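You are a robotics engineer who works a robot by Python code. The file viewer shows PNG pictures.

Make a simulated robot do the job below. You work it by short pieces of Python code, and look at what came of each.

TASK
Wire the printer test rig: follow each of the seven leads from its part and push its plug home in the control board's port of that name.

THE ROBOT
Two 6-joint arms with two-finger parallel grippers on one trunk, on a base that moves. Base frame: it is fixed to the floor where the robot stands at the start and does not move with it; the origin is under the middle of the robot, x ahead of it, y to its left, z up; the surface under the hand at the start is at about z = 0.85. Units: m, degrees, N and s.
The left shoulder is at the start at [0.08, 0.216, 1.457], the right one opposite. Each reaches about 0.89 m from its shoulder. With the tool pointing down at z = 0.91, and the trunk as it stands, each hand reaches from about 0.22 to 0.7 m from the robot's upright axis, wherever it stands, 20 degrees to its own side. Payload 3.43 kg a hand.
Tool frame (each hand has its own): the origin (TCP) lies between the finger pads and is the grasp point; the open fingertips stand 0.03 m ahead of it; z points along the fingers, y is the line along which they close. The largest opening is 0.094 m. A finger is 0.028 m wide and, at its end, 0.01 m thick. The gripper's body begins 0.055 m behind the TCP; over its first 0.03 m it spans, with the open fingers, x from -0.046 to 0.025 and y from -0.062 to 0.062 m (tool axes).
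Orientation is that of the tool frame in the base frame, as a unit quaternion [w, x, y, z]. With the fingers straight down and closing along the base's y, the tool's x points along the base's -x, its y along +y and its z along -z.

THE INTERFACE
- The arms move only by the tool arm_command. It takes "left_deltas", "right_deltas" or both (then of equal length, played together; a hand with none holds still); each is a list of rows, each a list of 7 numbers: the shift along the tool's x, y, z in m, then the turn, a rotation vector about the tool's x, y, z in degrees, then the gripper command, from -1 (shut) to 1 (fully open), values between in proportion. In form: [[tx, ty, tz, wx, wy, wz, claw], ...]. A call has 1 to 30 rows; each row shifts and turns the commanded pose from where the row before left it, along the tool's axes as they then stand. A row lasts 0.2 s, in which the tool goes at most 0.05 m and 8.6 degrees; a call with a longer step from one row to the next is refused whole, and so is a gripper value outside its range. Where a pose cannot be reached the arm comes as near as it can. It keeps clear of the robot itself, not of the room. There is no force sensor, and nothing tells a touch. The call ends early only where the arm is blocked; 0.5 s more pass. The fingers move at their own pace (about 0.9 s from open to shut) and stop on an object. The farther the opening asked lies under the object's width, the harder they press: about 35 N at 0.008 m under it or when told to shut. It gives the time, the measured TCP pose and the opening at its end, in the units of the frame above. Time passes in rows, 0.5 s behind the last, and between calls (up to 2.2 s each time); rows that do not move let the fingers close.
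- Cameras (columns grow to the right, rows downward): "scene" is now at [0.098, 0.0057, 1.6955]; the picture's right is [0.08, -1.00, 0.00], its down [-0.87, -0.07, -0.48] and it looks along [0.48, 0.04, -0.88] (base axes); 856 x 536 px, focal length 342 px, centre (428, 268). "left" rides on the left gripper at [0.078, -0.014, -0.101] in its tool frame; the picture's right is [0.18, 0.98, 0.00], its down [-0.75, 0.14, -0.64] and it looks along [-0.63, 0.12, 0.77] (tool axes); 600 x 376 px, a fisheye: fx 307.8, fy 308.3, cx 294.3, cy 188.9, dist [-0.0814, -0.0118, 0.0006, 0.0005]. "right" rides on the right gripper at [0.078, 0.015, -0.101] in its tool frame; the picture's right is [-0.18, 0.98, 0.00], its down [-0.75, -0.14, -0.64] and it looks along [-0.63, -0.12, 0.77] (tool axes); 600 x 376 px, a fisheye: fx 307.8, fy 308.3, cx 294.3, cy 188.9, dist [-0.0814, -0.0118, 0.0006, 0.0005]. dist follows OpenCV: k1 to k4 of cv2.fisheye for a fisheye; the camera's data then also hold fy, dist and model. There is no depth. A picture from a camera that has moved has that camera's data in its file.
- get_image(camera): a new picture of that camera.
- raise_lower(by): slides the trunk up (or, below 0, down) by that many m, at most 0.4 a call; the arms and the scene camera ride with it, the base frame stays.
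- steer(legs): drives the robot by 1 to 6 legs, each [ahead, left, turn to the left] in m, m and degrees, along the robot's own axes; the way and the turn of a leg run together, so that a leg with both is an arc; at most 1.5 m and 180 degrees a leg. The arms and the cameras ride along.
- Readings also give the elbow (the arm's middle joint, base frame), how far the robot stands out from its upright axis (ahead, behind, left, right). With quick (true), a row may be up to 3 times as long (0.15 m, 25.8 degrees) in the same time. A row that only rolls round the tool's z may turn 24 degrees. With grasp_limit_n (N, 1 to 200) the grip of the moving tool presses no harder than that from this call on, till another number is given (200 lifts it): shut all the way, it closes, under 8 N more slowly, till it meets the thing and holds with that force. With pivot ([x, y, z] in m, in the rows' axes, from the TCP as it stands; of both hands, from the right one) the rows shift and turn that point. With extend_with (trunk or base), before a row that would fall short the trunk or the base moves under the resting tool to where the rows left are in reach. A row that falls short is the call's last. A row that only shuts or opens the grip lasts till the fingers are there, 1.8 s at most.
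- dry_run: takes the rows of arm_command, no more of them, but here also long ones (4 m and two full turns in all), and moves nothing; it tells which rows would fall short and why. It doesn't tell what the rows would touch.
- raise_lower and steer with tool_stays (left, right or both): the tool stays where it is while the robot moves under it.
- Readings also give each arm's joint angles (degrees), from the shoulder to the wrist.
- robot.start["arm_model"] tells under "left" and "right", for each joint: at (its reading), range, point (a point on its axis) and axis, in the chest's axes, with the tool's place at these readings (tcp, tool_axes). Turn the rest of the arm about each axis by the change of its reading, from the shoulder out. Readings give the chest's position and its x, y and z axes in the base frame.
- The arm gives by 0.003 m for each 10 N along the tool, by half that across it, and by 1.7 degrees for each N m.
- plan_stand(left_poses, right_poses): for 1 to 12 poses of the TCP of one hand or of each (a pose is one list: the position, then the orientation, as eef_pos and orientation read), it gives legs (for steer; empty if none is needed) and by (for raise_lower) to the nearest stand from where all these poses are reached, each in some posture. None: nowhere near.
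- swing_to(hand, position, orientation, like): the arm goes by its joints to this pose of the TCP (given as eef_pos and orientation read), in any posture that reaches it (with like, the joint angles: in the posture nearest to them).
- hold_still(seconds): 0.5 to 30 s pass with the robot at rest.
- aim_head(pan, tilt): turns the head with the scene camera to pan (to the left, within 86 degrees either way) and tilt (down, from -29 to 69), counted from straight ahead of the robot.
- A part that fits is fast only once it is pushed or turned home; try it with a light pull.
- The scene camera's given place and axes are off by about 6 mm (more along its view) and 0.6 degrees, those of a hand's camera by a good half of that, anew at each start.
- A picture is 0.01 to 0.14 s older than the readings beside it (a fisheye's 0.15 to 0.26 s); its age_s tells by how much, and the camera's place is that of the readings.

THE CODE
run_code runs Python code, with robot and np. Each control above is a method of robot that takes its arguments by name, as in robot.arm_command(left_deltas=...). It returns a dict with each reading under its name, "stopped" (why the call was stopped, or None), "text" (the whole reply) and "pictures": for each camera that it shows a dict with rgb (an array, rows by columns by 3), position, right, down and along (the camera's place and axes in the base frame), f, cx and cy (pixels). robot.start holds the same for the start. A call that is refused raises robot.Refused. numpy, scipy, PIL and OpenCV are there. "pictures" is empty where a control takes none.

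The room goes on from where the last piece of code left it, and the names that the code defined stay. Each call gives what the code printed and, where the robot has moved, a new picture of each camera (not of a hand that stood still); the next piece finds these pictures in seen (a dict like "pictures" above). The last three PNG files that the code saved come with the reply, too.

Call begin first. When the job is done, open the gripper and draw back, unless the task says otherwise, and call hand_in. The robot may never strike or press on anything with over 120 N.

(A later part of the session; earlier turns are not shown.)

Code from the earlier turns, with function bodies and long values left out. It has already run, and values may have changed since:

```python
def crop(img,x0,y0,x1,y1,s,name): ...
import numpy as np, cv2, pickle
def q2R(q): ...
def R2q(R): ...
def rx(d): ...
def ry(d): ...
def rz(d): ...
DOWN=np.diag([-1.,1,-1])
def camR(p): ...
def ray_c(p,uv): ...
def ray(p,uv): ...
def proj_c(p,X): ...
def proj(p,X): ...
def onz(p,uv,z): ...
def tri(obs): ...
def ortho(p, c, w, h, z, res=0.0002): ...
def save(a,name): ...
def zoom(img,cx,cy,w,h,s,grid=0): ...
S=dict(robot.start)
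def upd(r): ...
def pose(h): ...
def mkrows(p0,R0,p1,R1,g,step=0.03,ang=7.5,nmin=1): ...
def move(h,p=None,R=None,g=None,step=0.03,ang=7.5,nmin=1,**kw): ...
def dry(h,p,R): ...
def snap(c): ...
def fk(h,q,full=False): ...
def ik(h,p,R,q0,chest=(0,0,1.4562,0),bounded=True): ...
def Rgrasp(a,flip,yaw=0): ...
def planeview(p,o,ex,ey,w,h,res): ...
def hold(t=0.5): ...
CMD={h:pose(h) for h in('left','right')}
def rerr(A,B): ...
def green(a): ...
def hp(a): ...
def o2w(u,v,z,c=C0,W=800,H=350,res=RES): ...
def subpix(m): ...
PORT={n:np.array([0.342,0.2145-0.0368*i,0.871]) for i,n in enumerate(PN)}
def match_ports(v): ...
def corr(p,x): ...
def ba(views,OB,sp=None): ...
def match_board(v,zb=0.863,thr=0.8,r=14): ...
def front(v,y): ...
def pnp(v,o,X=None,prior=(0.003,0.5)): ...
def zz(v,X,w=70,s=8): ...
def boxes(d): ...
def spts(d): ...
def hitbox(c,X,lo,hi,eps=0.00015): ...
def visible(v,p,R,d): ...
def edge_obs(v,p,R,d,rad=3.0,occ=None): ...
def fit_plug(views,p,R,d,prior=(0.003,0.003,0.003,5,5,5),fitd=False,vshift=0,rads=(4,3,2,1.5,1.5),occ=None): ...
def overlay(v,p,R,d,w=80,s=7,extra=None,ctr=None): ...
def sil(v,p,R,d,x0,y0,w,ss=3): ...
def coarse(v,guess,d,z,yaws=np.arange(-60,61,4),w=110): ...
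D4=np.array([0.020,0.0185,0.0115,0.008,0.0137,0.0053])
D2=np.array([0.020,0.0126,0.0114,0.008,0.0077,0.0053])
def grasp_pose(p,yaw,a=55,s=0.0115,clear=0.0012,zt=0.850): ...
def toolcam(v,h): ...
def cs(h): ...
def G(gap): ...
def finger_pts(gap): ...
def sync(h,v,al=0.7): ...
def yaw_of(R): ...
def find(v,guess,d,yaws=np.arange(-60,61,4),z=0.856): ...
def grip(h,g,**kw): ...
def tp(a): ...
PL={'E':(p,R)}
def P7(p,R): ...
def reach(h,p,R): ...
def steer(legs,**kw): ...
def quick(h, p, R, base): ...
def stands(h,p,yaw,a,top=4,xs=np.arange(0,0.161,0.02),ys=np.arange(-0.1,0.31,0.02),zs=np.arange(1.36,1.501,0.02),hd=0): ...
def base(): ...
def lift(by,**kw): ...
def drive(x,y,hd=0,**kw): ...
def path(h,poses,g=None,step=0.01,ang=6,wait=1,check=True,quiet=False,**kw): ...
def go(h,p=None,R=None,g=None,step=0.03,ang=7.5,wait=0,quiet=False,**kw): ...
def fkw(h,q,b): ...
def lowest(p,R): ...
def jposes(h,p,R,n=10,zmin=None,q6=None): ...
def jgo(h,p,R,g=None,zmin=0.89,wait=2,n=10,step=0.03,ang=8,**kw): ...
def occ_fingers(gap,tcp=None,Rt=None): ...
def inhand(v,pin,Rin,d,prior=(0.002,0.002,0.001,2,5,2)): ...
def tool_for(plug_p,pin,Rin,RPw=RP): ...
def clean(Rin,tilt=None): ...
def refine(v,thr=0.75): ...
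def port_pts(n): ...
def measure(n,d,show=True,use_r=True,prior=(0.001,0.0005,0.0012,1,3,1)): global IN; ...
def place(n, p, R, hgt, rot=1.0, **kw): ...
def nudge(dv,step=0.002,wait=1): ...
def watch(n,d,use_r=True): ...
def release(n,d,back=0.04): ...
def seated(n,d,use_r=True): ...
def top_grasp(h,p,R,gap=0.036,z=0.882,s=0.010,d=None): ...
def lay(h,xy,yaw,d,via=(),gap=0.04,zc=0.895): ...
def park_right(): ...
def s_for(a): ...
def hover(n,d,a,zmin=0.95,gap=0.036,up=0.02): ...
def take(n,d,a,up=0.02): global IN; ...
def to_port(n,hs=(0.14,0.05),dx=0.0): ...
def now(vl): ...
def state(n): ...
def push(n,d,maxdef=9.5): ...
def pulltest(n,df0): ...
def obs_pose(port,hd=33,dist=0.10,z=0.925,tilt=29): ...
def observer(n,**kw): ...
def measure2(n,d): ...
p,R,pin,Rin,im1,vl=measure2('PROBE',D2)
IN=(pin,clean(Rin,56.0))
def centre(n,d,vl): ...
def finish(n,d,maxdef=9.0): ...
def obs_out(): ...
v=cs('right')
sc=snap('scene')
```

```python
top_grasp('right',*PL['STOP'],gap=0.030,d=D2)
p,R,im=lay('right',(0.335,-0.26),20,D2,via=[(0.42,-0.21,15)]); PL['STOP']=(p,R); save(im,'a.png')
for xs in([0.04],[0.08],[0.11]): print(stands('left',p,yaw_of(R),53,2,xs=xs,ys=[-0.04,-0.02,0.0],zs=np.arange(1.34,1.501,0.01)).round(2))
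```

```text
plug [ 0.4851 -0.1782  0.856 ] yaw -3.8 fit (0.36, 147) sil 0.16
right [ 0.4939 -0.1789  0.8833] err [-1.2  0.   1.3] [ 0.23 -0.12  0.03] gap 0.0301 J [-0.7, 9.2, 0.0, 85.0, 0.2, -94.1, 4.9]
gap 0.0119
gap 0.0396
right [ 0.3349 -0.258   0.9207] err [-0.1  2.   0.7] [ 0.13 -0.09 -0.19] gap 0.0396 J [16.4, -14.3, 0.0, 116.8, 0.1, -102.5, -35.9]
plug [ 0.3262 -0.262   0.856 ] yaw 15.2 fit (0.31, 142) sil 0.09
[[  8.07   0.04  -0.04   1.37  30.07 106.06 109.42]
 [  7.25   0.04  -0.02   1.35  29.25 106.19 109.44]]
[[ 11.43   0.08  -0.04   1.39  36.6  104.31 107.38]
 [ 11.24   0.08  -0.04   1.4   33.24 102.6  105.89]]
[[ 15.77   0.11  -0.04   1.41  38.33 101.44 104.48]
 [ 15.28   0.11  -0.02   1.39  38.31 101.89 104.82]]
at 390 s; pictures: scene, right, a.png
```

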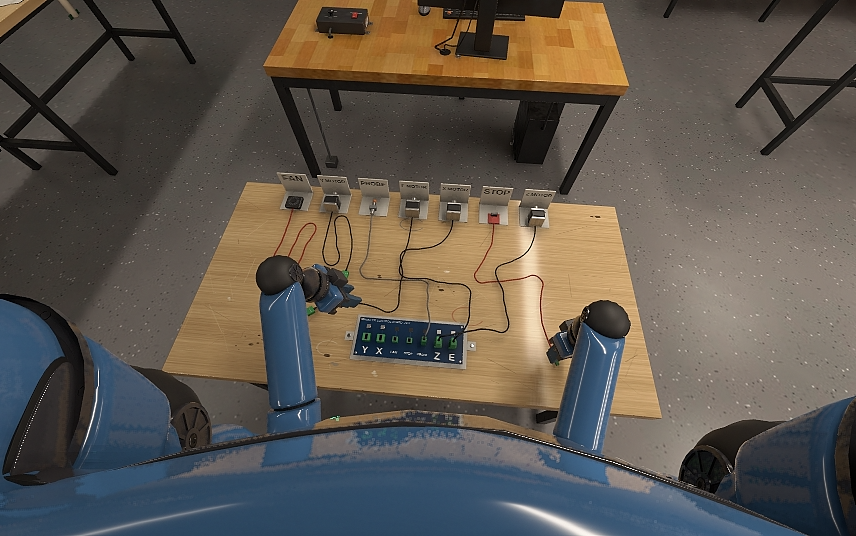

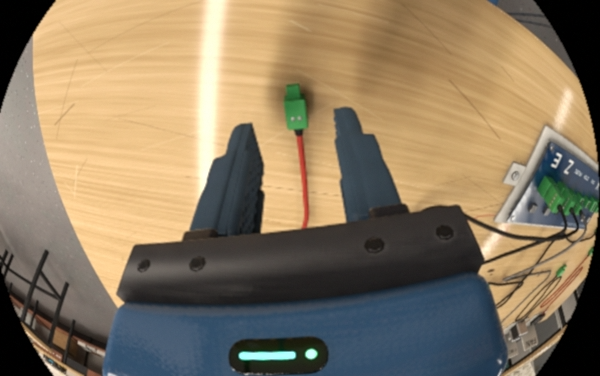

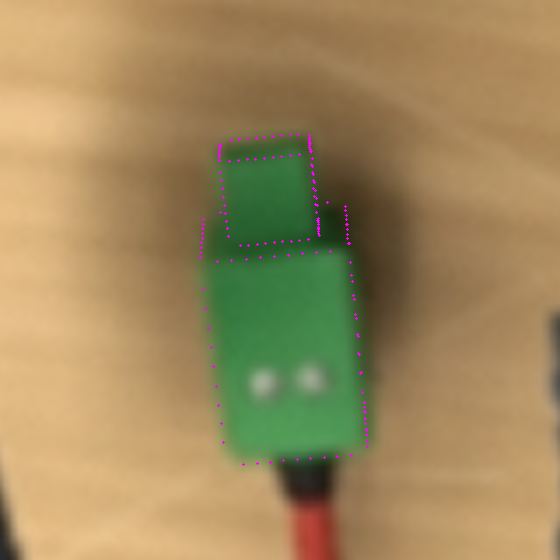

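```python
park_right()
jgo('left',[0.45,0.22,1.06],ry(-30)@DOWN,zmin=0.95)
drive(0.08,-0.035)
p,R=PL['STOP']
st=stands('left',p,yaw_of(R),54,3,xs=[base()[0]],ys=[base()[1]],zs=np.arange(1.36,1.501,0.005)); print(st.round(3))
lift(st[0,3]-base()[2])
jgo('left',[0.53,-0.20,0.95],rz(5)@ry(-12)@DOWN,zmin=0.92)
save(hover('STOP',D2,54,0.885,gap=0.03),'a.png')
```

```text
q1 [ 55.  -5.   0. 124.  24. -99. -46.] lowest [0.95  0.95  0.95  0.952 0.958 0.965 0.973 0.981 0.99  1.   ]
q1 [ -6.  -8.   0. 132.  -3. -94.   4.] lowest [0.962 0.967 0.972 0.978 0.985 0.992 1.    1.008 1.017 1.027]
left [0.4535 0.2192 1.0603] err [ 3.5 -0.8  0.3] [-0.03 -0.02  0.11] gap 0.0268 J [-5.5, -7.3, 0.0, 131.6, -2.5, -94.4, 4.3]
base [0.0803, -0.0349, 0.4] [0.083, -0.0374, 1.453] [0.484, 0.377, 0.376, 0.516] None
[[ 11.931   0.083  -0.037   1.39   35.083 103.951 107.046]
 [ 11.37    0.083  -0.037   1.395  33.37  103.103 106.31 ]
 [ 10.859   0.083  -0.037   1.385  36.706 104.766 107.76 ]]
chest [0.0809, -0.0364, 1.3918] None
q1 [ -50.   26.    0.   83.  -10. -102.   52.] lowest [0.953 0.943 0.934 0.927 0.922 0.92  0.92  0.92  0.92  0.918]
left [ 0.5277 -0.201   0.9488] err [-2.3 -1.  -1.2] [-0.29 -0.31  0.04] gap 0.0268 J [-50.2, 25.9, 0.0, 82.9, -10.0, -101.5, 52.2]
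q1 [ -48.   31.    0.   51.   49. -106.   67.] lowest [0.906 0.896 0.886 0.885 0.885 0.885 0.885 0.885 0.885 0.885 0.885 0.885 0.885 0.871]
left [ 0.3516 -0.2569  0.8985] err [-1.4 -2.2 -1.5] [ 0.13 -0.13 -0.09] gap 0.0298 J [-48.6, 30.9, 0.0, 51.3, 48.7, -106.2, 67.3]
tcp-cmd [-0.9577 -1.2265 -0.6373]
plug [ 0.3267 -0.2624  0.856 ] yaw 16.5 fit (0.3, 91) sil 0.16
at 407 s; pictures: scene, right, left, a.png
```

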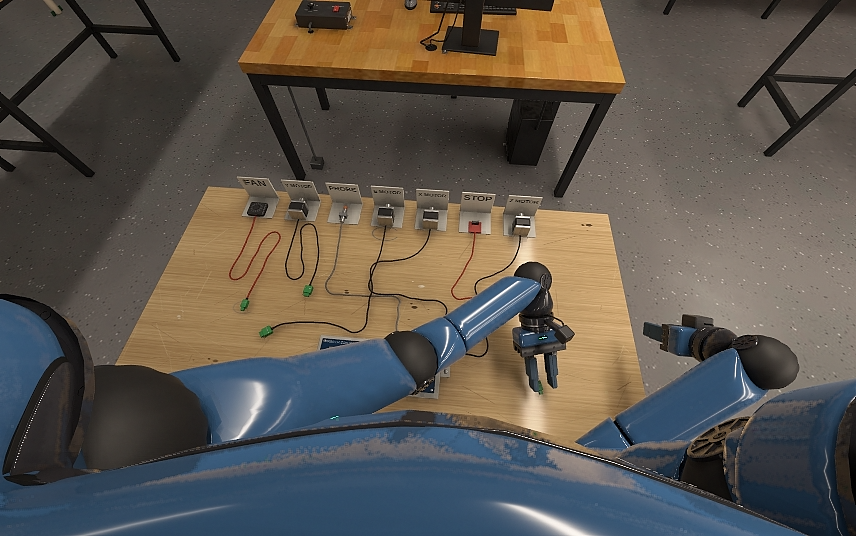

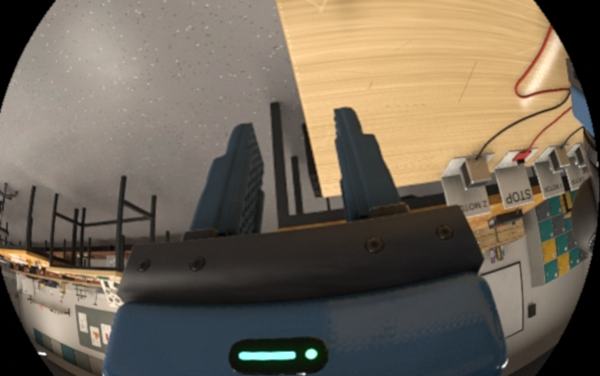

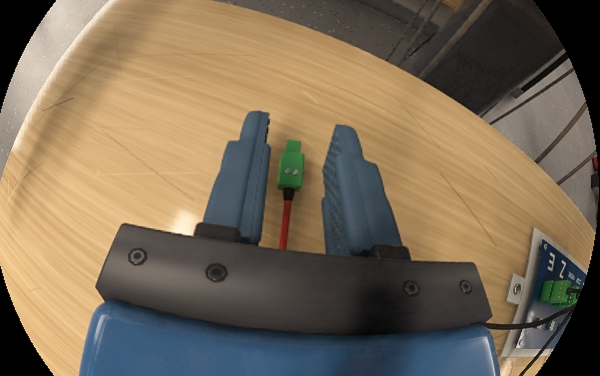

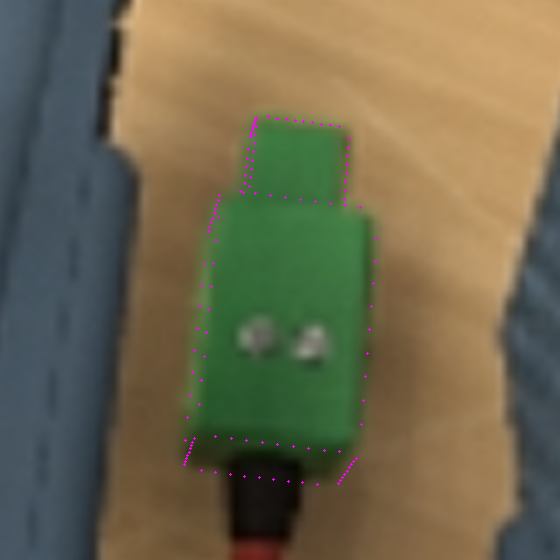

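```python
save(take('STOP',D2,54),'a.png')
jgo('left',[0.50,-0.22,0.945],rz(5)@ry(-5)@DOWN,zmin=0.885)
jgo('left',[0.54,-0.16,0.99],rz(-45)@ry(-30)@DOWN,zmin=0.92)
lift(1.455-base()[2])
drive(0.0,0.08)
print(S['left_eef_pos'])
```

```text
left [ 0.3538 -0.2548  0.8789] err [ 0.5 -0.3 -1.1] [ 0.08 -0.03 -0.11] gap 0.0298 J [-48.2, 31.7, 0.0, 46.2, 48.2, -102.9, 64.5]
plug [ 0.3256 -0.2627  0.856 ] yaw 16.2 fit (0.48, 96) sil 0.19
in hand before [-2.1233 -0.2887 36.5335] wanted [-3.0841  0.     36.5666]
gap 0.0119
left [ 0.3528 -0.2531  0.9006] err [-0.5  1.4  0.6] [ 0.01  0.06 -0.22] gap 0.0119 J [-48.2, 30.0, 0.0, 52.9, 49.1, -106.3, 68.3]
in hand [-2.8 -0.3 36. ] nose dir [0.594 0.053 0.803] tilt 53.5 w [ 0.034 -0.999  0.041] (0.13, 42)
q1 [ -52.   28.    0.   80.   -4. -105.   55.] lowest [0.885 0.885 0.885 0.885 0.885 0.885 0.885 0.888 0.901 0.914]
left [ 0.5006 -0.219   0.9446] err [ 0.6  1.  -0.4] [ 0.02 -0.16  0.05] gap 0.0118 J [-51.6, 27.6, 0.0, 80.1, -4.4, -104.7, 55.0]
q1 [-42.  12.   0. 107.   2. -89.  -3.] lowest [0.92  0.92  0.92  0.92  0.924 0.928 0.934 0.941 0.948 0.957]
left [ 0.539  -0.1593  0.9882] err [-1.   0.7 -1.8] [-0.32  0.29  0.2 ] gap 0.0118 J [-41.3, 12.0, 0.0, 107.0, 2.3, -88.9, -3.2]
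chest [0.0799, -0.0358, 1.4543] None
base [0.0017, 0.0801, 0.4] [0.0026, 0.0762, 1.4532] [0.489, 0.406, 0.348, 0.517] None
[0.4601, -0.047, 1.0513]
at 420 s; pictures: scene, right, left, a.png
```

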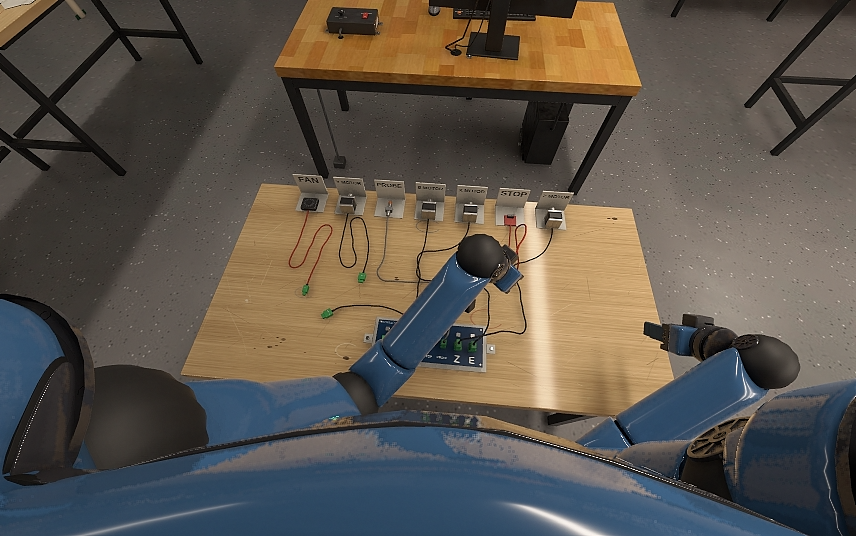

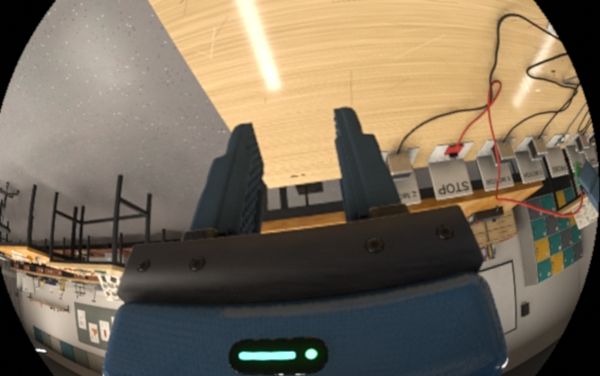

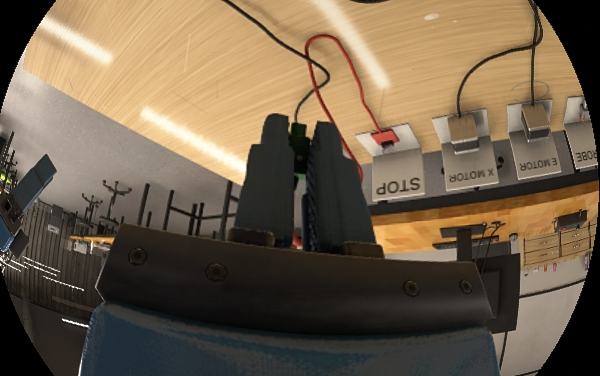

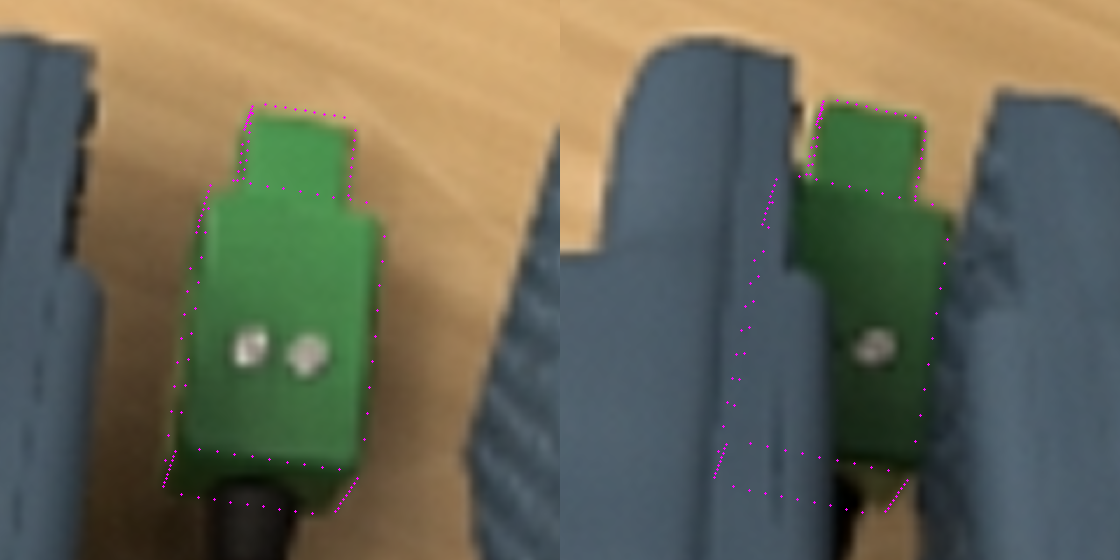

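```python
t,Rt=tool_for(PORT['STOP']+[0.07,0.02,0.13],*IN); jgo('left',t,Rt,zmin=0.98,step=0.02)
t,Rt=tool_for(PORT['STOP']+[0.0,0.015,0.09],*IN); go('left',t,Rt,step=0.02,quiet=True)
t,Rt=tool_for(PORT['STOP']+[0,0.003,0.04],*IN); go('left',t,Rt,step=0.02,wait=1)
def observer(n,**kw):
    op,oR=obs_pose(PORT[n],**kw); by=base()[1]
    if CMD['right'][0][1]<by-0.24: go('right',[0.40,by-0.28,1.0],rz(35)@ry(-20)@DOWN,g=G(0.075),quiet=True)
    path('right',[([0.30,by-0.17,0.985],oR),([op[0],min(op[1],by-0.09),0.965],oR),(op+[0,0,0.015],oR),(op,oR)],g=G(0.075),step=0.03,wait=2)
observer('STOP')
t,Rt=tool_for(PORT['STOP']+[0,0,0.022],*IN); go('left',t,Rt,step=0.01,wait=2)
p,R,pin,Rin,im1,vl=measure2('STOP',D2); save(im1,'a.png')
```

```text
q1 [  -5.   -0.    0.  117.   38. -109.  -70.] lowest [1.012 1.006 1.001 0.998 0.995 0.994 0.994 0.995 0.998 1.002]
left [0.4124 0.1481 1.0329] err [-1.5  1.5 -1.2] [ 0.09 -0.18 -0.03] gap 0.0118 J [-5.2, -0.5, 0.0, 117.1, 37.7, -108.8, -70.4]
left [0.3435 0.1335 0.943 ] err [-0.4  3.9 -1.1] [ 0.01 -0.1  -0.05] gap 0.0118 J [-9.8, -14.0, 0.0, 113.7, 35.0, -92.5, -77.0]
right [0.2577 0.0453 0.9257] err [-2.1  1.3  0.7] [-0.34 -0.07 -0.1 ] gap 0.0745 J [-54.5, -32.2, 0.0, 124.8, -11.8, -66.1, 24.2]
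left [0.3423 0.1279 0.9259] err [-1.6  1.3 -0.2] [-0.01 -0.13 -0.13] gap 0.0118 J [-10.7, -14.1, 0.0, 110.7, 34.9, -89.5, -78.0]
left ['tFAN', 'tSTOP', 'tBOARD', 't24V', 'pFAN', 'pSTOP'] shift [ 0.1 -0.8  1.2] [-0.08 -0.02 -0.01] 0.19
right ['tPROBE', 'tZ', 'tE'] shift [ 0.4  0.2 -0.1] [ 0.01  0.02 -0.07] 0.13
-4.5 16.9 (0.2, 54) [ 0.9 -1.2 31.9]
-3.0 54.1 (0.35, 99) [-2.1 -0.5 35.2]
-1.5 53.7 (0.35, 98) [-2.1 -0.5 35.2]
0.0 54.4 (0.34, 99) [-2.1 -0.4 35.2]
1.5 26.5 (0.29, 61) [-4.5 -0.  38.4]
3.0 33.1 (0.31, 71) [-5.4  0.2 39.4]
shoulder-port [-1.3  1.9 23.1] rot [-0.1  0.7  0.6] in hand [-2.1 -0.4 35.2] 54.5
at 434 s; pictures: scene, right, left, a.png
```

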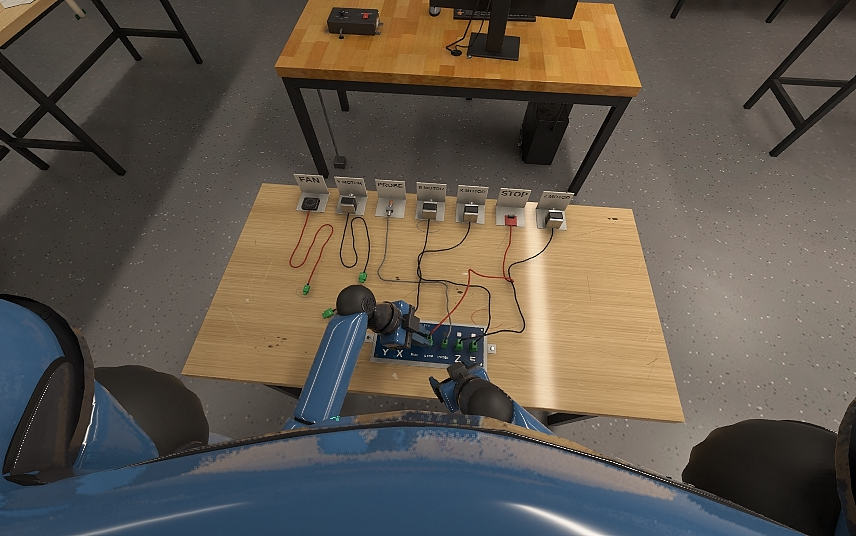

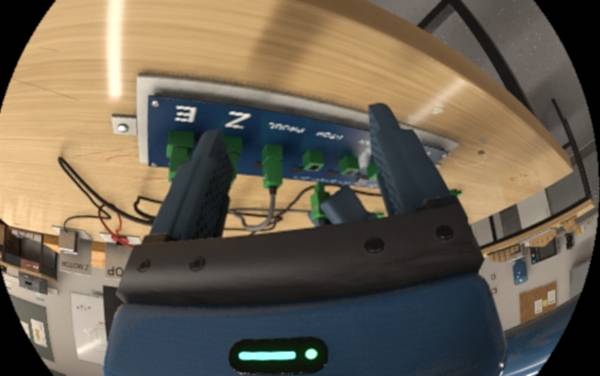

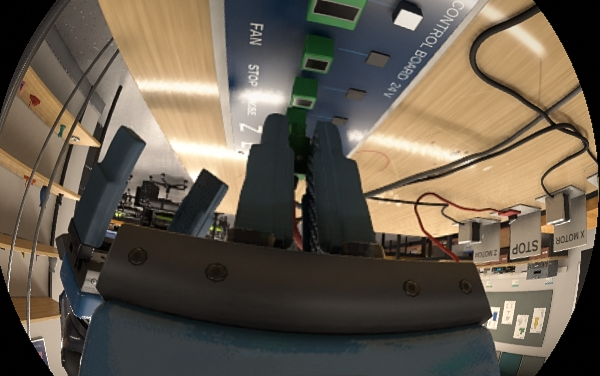

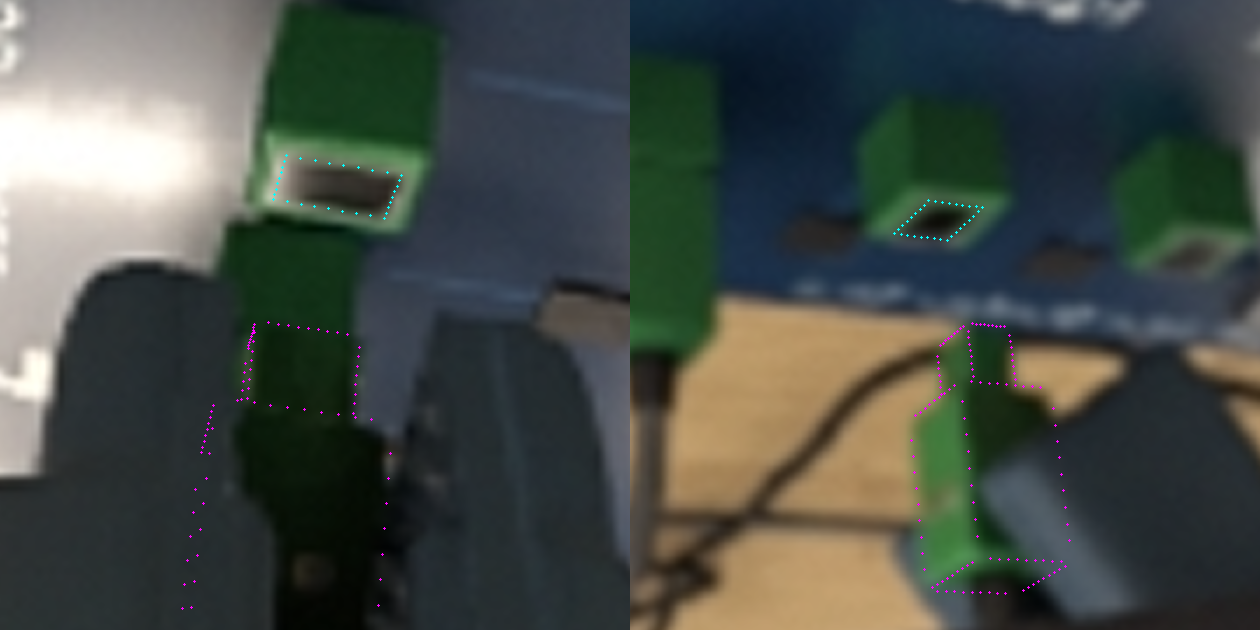

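```python
IN=(pin,clean(Rin,54.6))
save(centre('STOP',D2,vl),'c.png')
e,df,vl=state('STOP')
if np.abs(e[:2]).max()<0.7: finish('STOP',D2,8.5)
```

```text
left [0.3456 0.1273 0.9146] err [0.3 2.6 0.1] [-0.21 -0.24 -0.23] gap 0.0118 J [-10.9, -13.6, 0.0, 108.3, 34.9, -87.8, -79.0]
shoulder-port [ 0.8  0.7 11.1]
shoulder-port [-0.1  0.6 11.1]
shoulder-port [ 0.1 -0.5 10.7]
left ['tFAN', 'tSTOP', 'tPROBE', 'tCONTROL', 'tBOARD', 't24V', 'pX', 'pFAN'] shift [ 1.1 -0.9 -0.1] [-0.02  0.03  0.05] 0.11
right ['tPROBE', 'tZ', 'tE'] shift [ 0.3  0.2 -0. ] [ 0.    0.02 -0.06] 0.11
shoulder-port [-0.7 -0.6 10.7] tip-port [-0.7 -0.7  2.7] rot [-0.7  0.1  0. ] (0.28, 81) in hand [-2.2 -0.4 35. ] 55.1 tcp-cmd [-1.   1.1 -0.2]
start [-0.7 -0.6 10.5]
shoulder [-0.1 -0.2  7.7] give [0.6 0.4 1.2]
shoulder [-0.1 -0.1  6.2] give [0.5 0.6 2.6]
shoulder [-0.1 -0.1  4.3] give [0.4 0.7 3.7]
shoulder [-0.1 -0.2  1.6] give [0.6 0.6 4. ]
shoulder [-0.1 -0.1 -0.3] give [0.5 0.8 5. ]
shoulder [-0.1 -0.  -0.4] give [0.5 1.  7.7]
shoulder [-0.1 -0.  -0.4] give [0.5 1.1 8.4]
left ['tFAN', 'tSTOP', 'tCONTROL', 'tBOARD', 't24V', 'pX'] shift [-0.3 -1.   0.3] [-0.03 -0.01 -0.01] 0.05
right ['tSTOP', 'tZ', 'tE'] shift [ 0.5 -0.1 -0.2] [ 0.04 -0.01 -0.12] 0.14
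>> shoulder-port [-0.1 -0.  -0.4] tcp-cmd [-0.5  2.2  8.3] [-1.3 -0.6 -0.2] gap 0.0118
eased [-0.1 -0.  -0.4] [0.6 0.7 0.4]
pull: moved [-0.   0.   0.1] give [ 0.6  0.6 -1.4]
gap 0.027
left [0.3427 0.1608 0.9351] err [-1.7  3.8 -0.6] [-0.28 -0.31 -0.21] gap 0.027 J [-3.8, -14.4, 0.0, 112.6, 35.6, -94.6, -82.7]
left ['tX', 'tFAN', 'tCONTROL', 'tBOARD', 't24V', 'pX', 'pFAN'] shift [ 0.6 -1.1  0.3] [-0.07 -0.02 -0.02] 0.14
right ['tSTOP', 'tPROBE', 'tZ', 'tE'] shift [0.2 1.  0.6] [-0.05  0.14 -0.08] 0.08
at 446 s; pictures: scene, left, c.png, a.png, b.png
```

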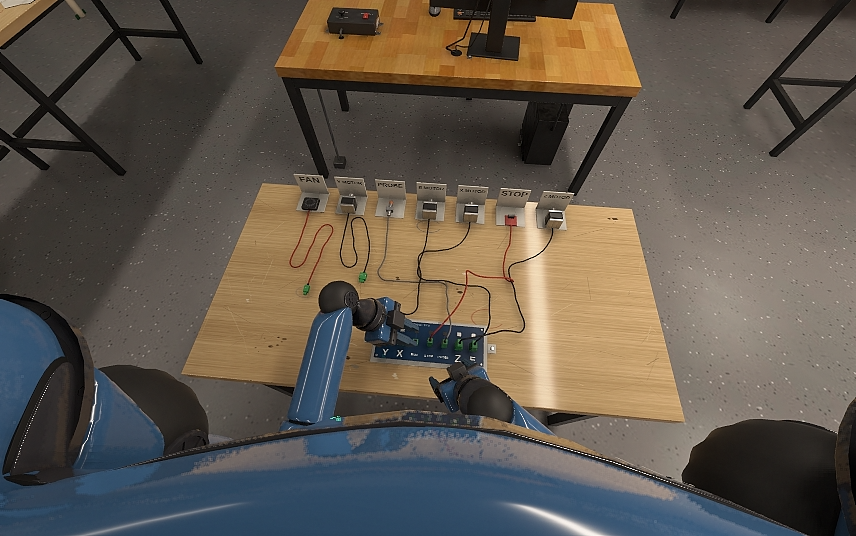

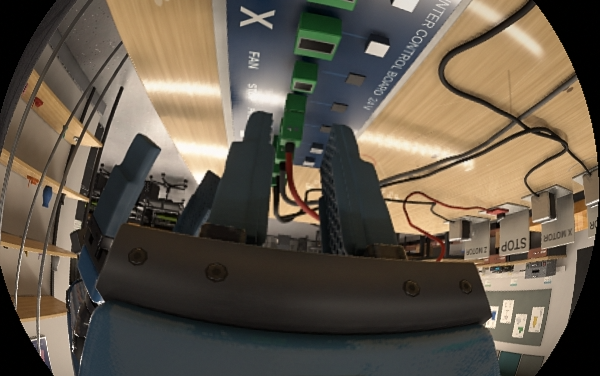

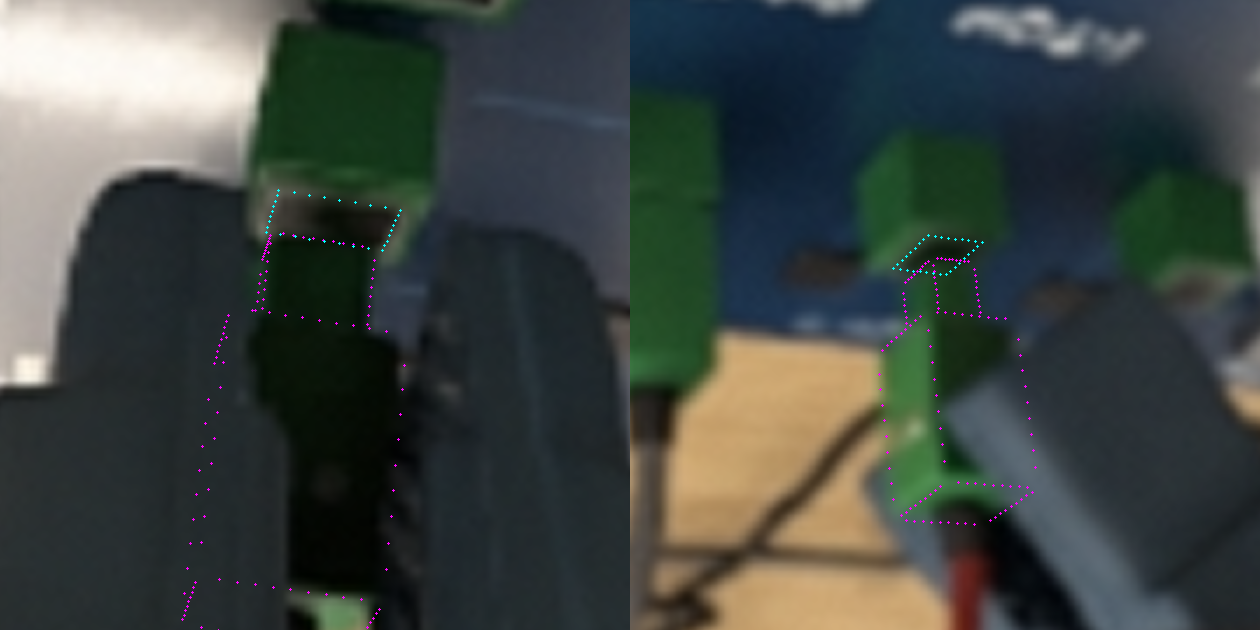

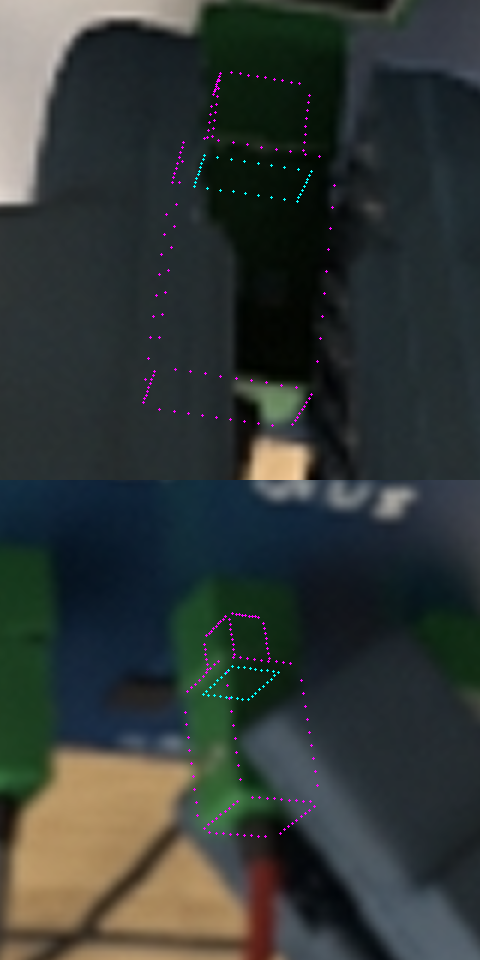

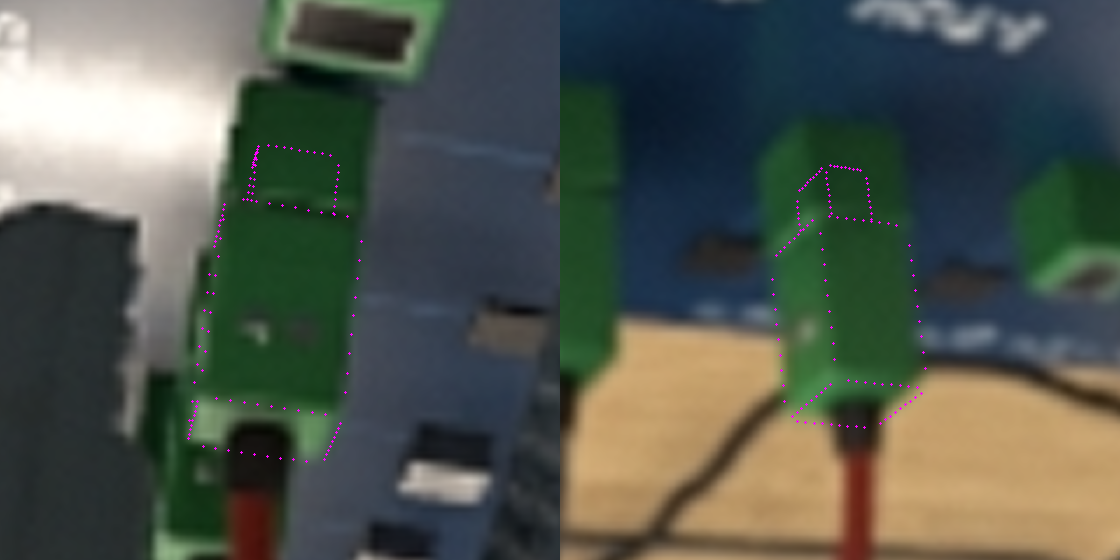

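```python
def obs_out():
    c,Rr=CMD['right']; by=base()[1]
    path('right',[([c[0]-0.004,c[1]-0.004,0.945],Rr),([0.26,by-0.09,0.965],Rr),([0.30,by-0.17,0.985],Rr),([0.40,by-0.28,1.0],rz(25)@ry(-20)@DOWN)],step=0.03,quiet=True)
obs_out()
go('left',[0.39,0.30,0.96],rz(-50)@ry(-15)@DOWN,quiet=True)
go('left',[0.465,0.43,0.935],DOWN,g=G(0.032),wait=2)
v=cs('left'); sync('left',v,0.9); PL['FAN']=find(v,(0.455,0.445),D2)
top_grasp('left',*PL['FAN'],gap=0.030,d=D2)
p,R,im=lay('left',(0.345,0.535),-20,D2,via=[(0.41,0.49,-20)]); PL['FAN']=(p,R); save(im,'a.png')
go('left',[0.42,0.45,0.95],DOWN,quiet=True)
go('left',[0.515,0.305,0.935],DOWN,g=G(0.036),wait=2)
v=cs('left'); sync('left',v,0.7); PL['Y']=find(v,(0.505,0.305),D4)
sc=snap('scene'); save(ortho(sc,(0.52,0.2),1.0,0.55,0.852,0.0007),'b.png')
```

```text
left [0.4644 0.4333 0.935 ] err [-0.6  3.3  0. ] [-0.23 -0.11 -0.34] gap 0.0318 J [19.4, 8.8, 0.0, 94.8, 0.3, -103.7, -20.1]
plug [0.4593 0.454  0.856 ] yaw -0.7 fit (0.27, 152) sil 0.09
plug [0.458  0.4539 0.8559] yaw -0.6 fit (0.34, 134) sil 0.14
left [0.4688 0.4543 0.8833] err [0.8 0.6 1.3] [ 0.11 -0.12 -0.05] gap 0.0298 J [21.6, 10.3, 0.0, 83.5, 0.0, -93.7, -22.7]
gap 0.0119
gap 0.0397
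left [0.3464 0.5357 0.9216] err [1.4 0.7 1.6] [ 0.3  -0.29 -0.04] gap 0.0397 J [41.4, 0.6, 0.0, 102.2, 0.0, -102.5, -61.9]
plug [0.3362 0.5382 0.856 ] yaw -21.4 fit (0.17, 149) sil 0.12
left [0.5151 0.3041 0.9361] err [ 0.1 -0.9  1.1] [-0.11  0.11  0.11] gap 0.036 J [0.6, 13.2, 0.0, 89.1, 0.0, -102.5, -0.9]
plug [0.5102 0.3073 0.856 ] yaw -4.2 fit (0.21, 147) sil 0.1
at 466 s; pictures: scene, right, left, a.png, b.png
```

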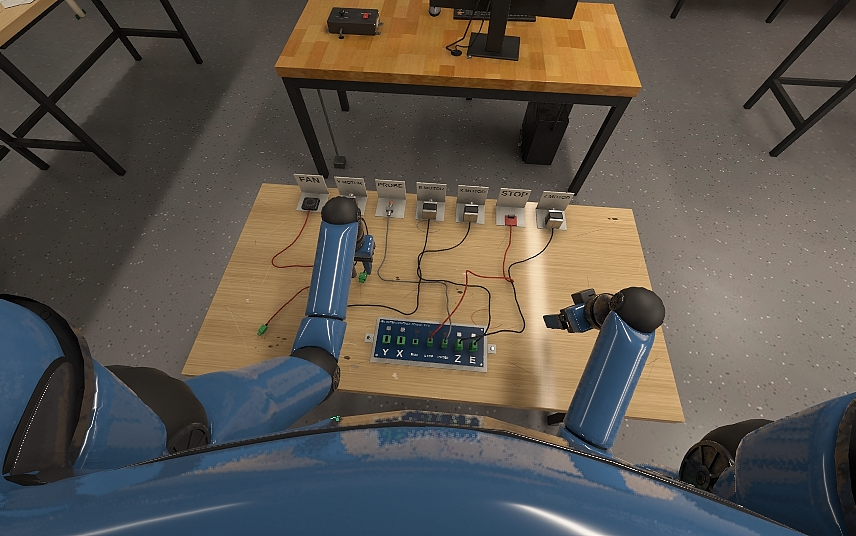

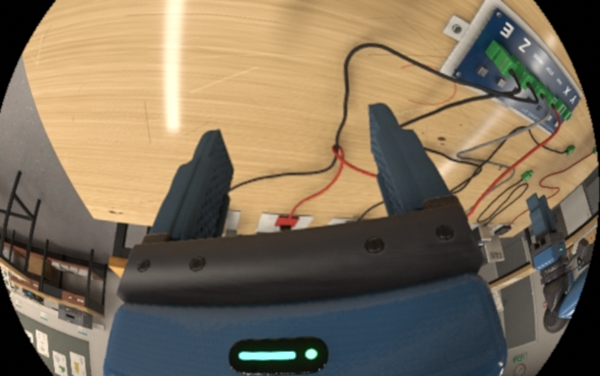

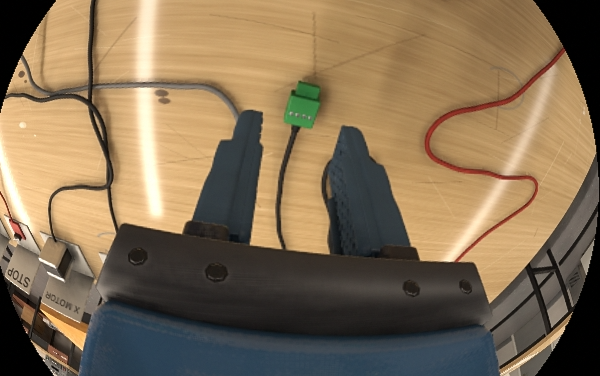

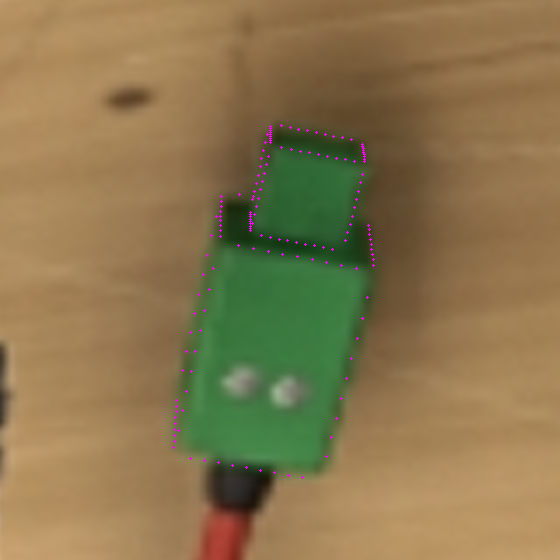

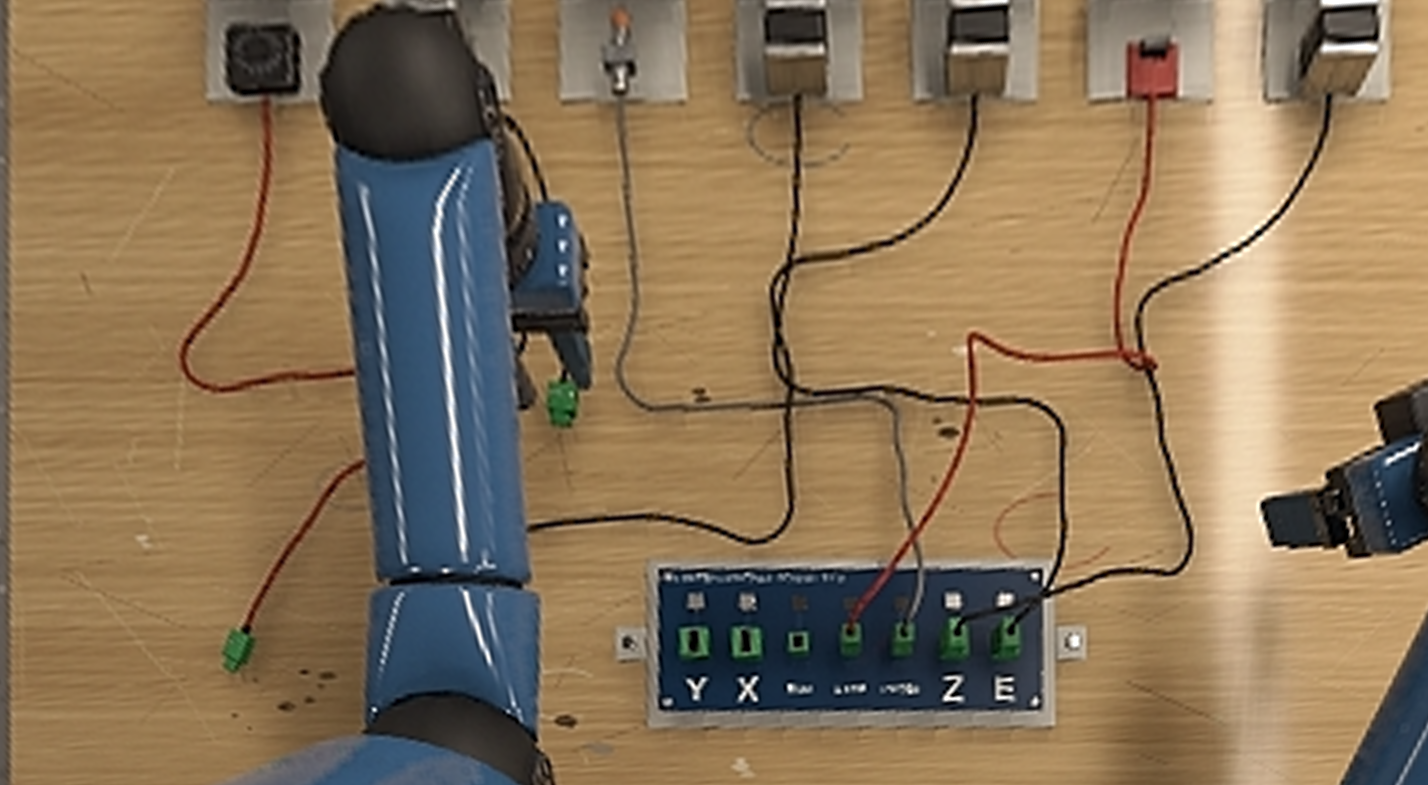

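```python
top_grasp('left',*PL['Y'],gap=0.036,d=D4)
p,R,im=lay('left',(0.472,0.36),-20,D4,gap=0.034); PL['Y']=(p,R); save(im,'a.png')
p,R=PL['FAN']
for xs in([0.0],[0.04],[0.08]): print(stands('left',p,yaw_of(R),55,2,xs=xs,ys=np.arange(-0.02,0.2,0.02),zs=np.arange(1.36,1.501,0.01)).round(2))
gp,gR=grasp_pose(p,yaw_of(R),55)
for cz in(1.40,1.42,1.44,1.456,1.48): print(cz,np.round(quick('left',gp,gR,(0,0.078,cz,0))),np.round(quick('left',gp+[0,0,0.02],gR,(0,0.078,cz,0))))
```

```text
plug [0.5103 0.3068 0.8559] yaw -4.3 fit (0.27, 153) sil 0.1
left [0.5222 0.3083 0.881 ] err [ 2.   2.3 -1. ] [-0.01 -0.34 -0.31] gap 0.036 J [1.1, 13.8, 0.0, 78.4, 0.0, -91.9, -6.2]
gap 0.0178
gap 0.0338
left [0.4715 0.3604 0.9194] err [-0.5  0.4 -0.6] [ 0.09 -0.13 -0.15] gap 0.0338 J [9.0, 6.8, 0.0, 94.6, 0.0, -101.2, -29.6]
plug [0.4631 0.3642 0.856 ] yaw -20.3 fit (0.19, 154) sil 0.09
[[  4.95   0.     0.     1.43  26.95 106.94 111.11]
 [  4.88   0.     0.02   1.44  27.43 107.48 111.75]]
[[  9.13   0.04  -0.02   1.44  33.91 105.33 108.92]
 [  8.51   0.04   0.02   1.47  30.51 104.31 108.43]]
[[ 13.53   0.08   0.     1.48  35.53 101.7  105.37]
 [ 13.48   0.08   0.02   1.49  35.48 102.12 105.92]]
1.4 [ 50. 122.] [ 55. 125.]
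1.42 [ 45. 118.] [ 50. 122.]
1.44 [ 38. 115.] [ 45. 118.]
1.456 [ 32. 111.] [ 39. 115.]
1.48 [ 19. 104.] [ 30. 110.]
at 476 s; pictures: scene, left, a.png
```

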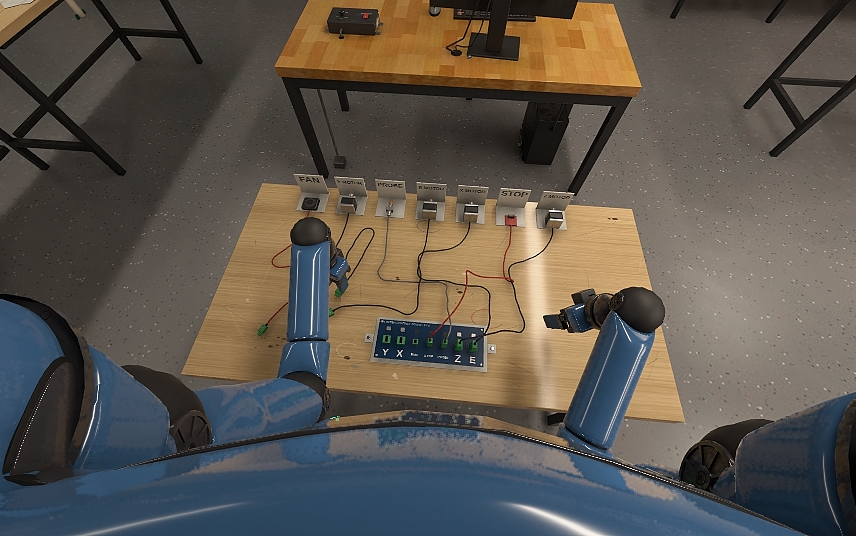

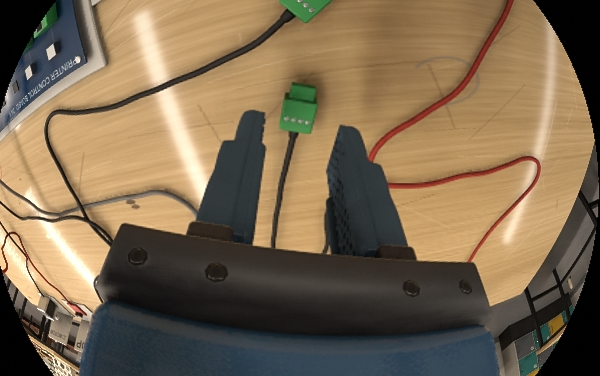

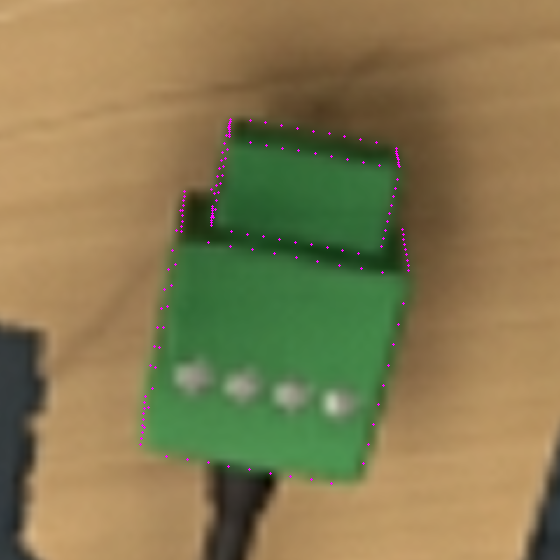

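```python
go('left',[0.45,0.42,0.935],rz(-20)@DOWN,quiet=True)
lift(1.473-base()[2])
save(hover('FAN',D2,54,0.885,gap=0.03),'a.png')
```

```text
chest [0.0004, 0.0777, 1.4706] None
q1 [  21.   24.    0.   48.  -37. -112.  -44.] lowest [0.911 0.901 0.891 0.885 0.885 0.885 0.885 0.885 0.885 0.885 0.885 0.885 0.885 0.871]
left [0.3617 0.5281 0.903 ] err [-0.4  0.1  3. ] [-0.03 -0.13  0.09] gap 0.0298 J [21.0, 23.3, 0.0, 49.3, -36.7, -112.7, -44.8]
tcp-cmd [-0.7719 -0.4082  1.8469]
plug [0.3369 0.5382 0.856 ] yaw -21.5 fit (0.27, 88) sil 0.15
at 481 s; pictures: scene, right, left, a.png
```

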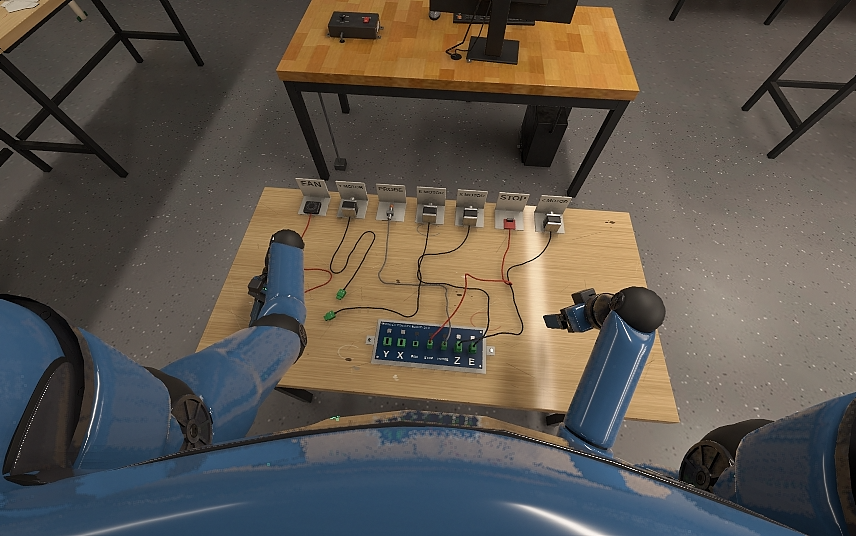

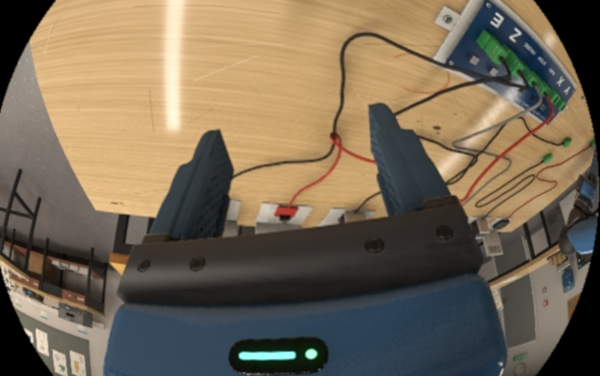

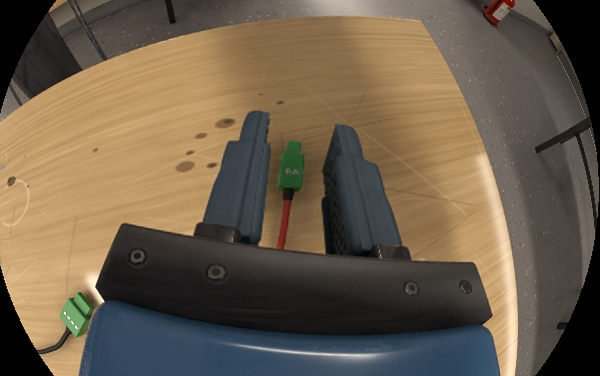

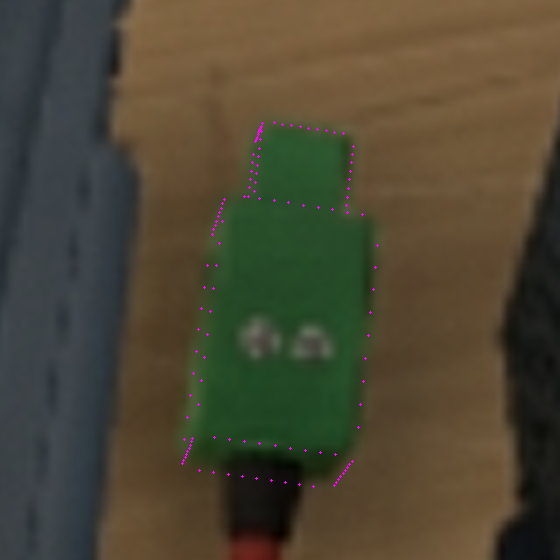

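```python
save(take('FAN',D2,54,up=0.015),'a.png')
jgo('left',[0.41,0.50,0.95],rz(-10)@ry(-5)@DOWN,zmin=0.885)
jgo('left',[0.40,0.44,1.15],rz(0)@ry(-40)@DOWN,zmin=0.92)
drive(0.0,0.12)
jgo('left',[0.39,0.30,1.14],rz(-25)@ry(-40)@DOWN,zmin=0.92,step=0.02)
```

```text
left [0.3628 0.5289 0.8817] err [0.1 0.9 1.7] [-0.06 -0.28  0.2 ] gap 0.0298 J [21.0, 26.6, 0.0, 39.4, -35.3, -107.4, -40.6]
plug [0.3377 0.5383 0.856 ] yaw -21.4 fit (0.35, 81) sil 0.26
in hand before [-3.6578  0.4247 36.2796] wanted [-3.065   0.     36.5527]
gap 0.0118
left [0.3642 0.5281 0.8932] err [ 1.5  0.1 -1.8] [0.11 0.36 0.04] gap 0.0118 J [20.9, 25.2, 0.0, 44.4, -36.2, -110.8, -43.1]
in hand [-3.5 -0.6 37.2] nose dir [0.584 0.022 0.812] tilt 54.3 w [ 0.019 -1.     0.014] (0.16, 35)
q1 [  33.    4.    0.  101.    4. -101.  -43.] lowest [0.885 0.885 0.885 0.885 0.885 0.885 0.885 0.887 0.903 0.919]
left [0.4116 0.4995 0.9493] err [ 1.6 -0.5 -0.7] [-0.12  0.18 -0.  ] gap 0.0117 J [33.2, 3.8, 0.0, 100.3, 3.6, -100.8, -42.8]
q1 [  37.   -7.    0.  143.   23. -101.  -26.] lowest [0.936 0.953 0.972 0.991 1.011 1.032 1.053 1.074 1.096 1.118]
left [0.4002 0.4395 1.1501] err [ 0.2 -0.5  0.1] [-0.28  0.01 -0.23] gap 0.0117 J [37.0, -7.3, 0.0, 142.6, 23.8, -100.8, -25.8]
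base [0.0002, 0.1164, 0.6] [0.0023, 0.1267, 1.4726] [0.435, 0.406, 0.416, 0.356] None
Traceback (most recent call last):
  File "code76", line 6, in <module>
    jgo('left',[0.39,0.30,1.14],rz(-25)@ry(-40)@DOWN,zmin=0.92,step=0.02)
    ~~~^^^^^^^^^^^^^^^^^^^^^^^^^^^^^^^^^^^^^^^^^^^^^^^^^^^^^^^^^^^^^^^^^^
  File "code26", line 42, in jgo
    def jgo(h,p,R,g=None,zmin=0.89,wait=2,n=10,step=0.03,ang=8,**kw): path(h,jposes(h,p,R,n,zmin),g,step,ang,wait,**kw)
                                                                             ~~~~~~^^^^^^^^^^^^^^
  File "code26", line 33, in jposes
    if e>0.01: raise RuntimeError('no ik %s %.3f'%(q1.round(),e))
               ^^^^^^^^^^^^^^^^^^^^^^^^^^^^^^^^^^^^^^^^^^^^^^^^^^
RuntimeError: no ik [  5. -16.   0. 147.  21. -96. -23.] 0.063
at 492 s; pictures: scene, right, left, a.png
```

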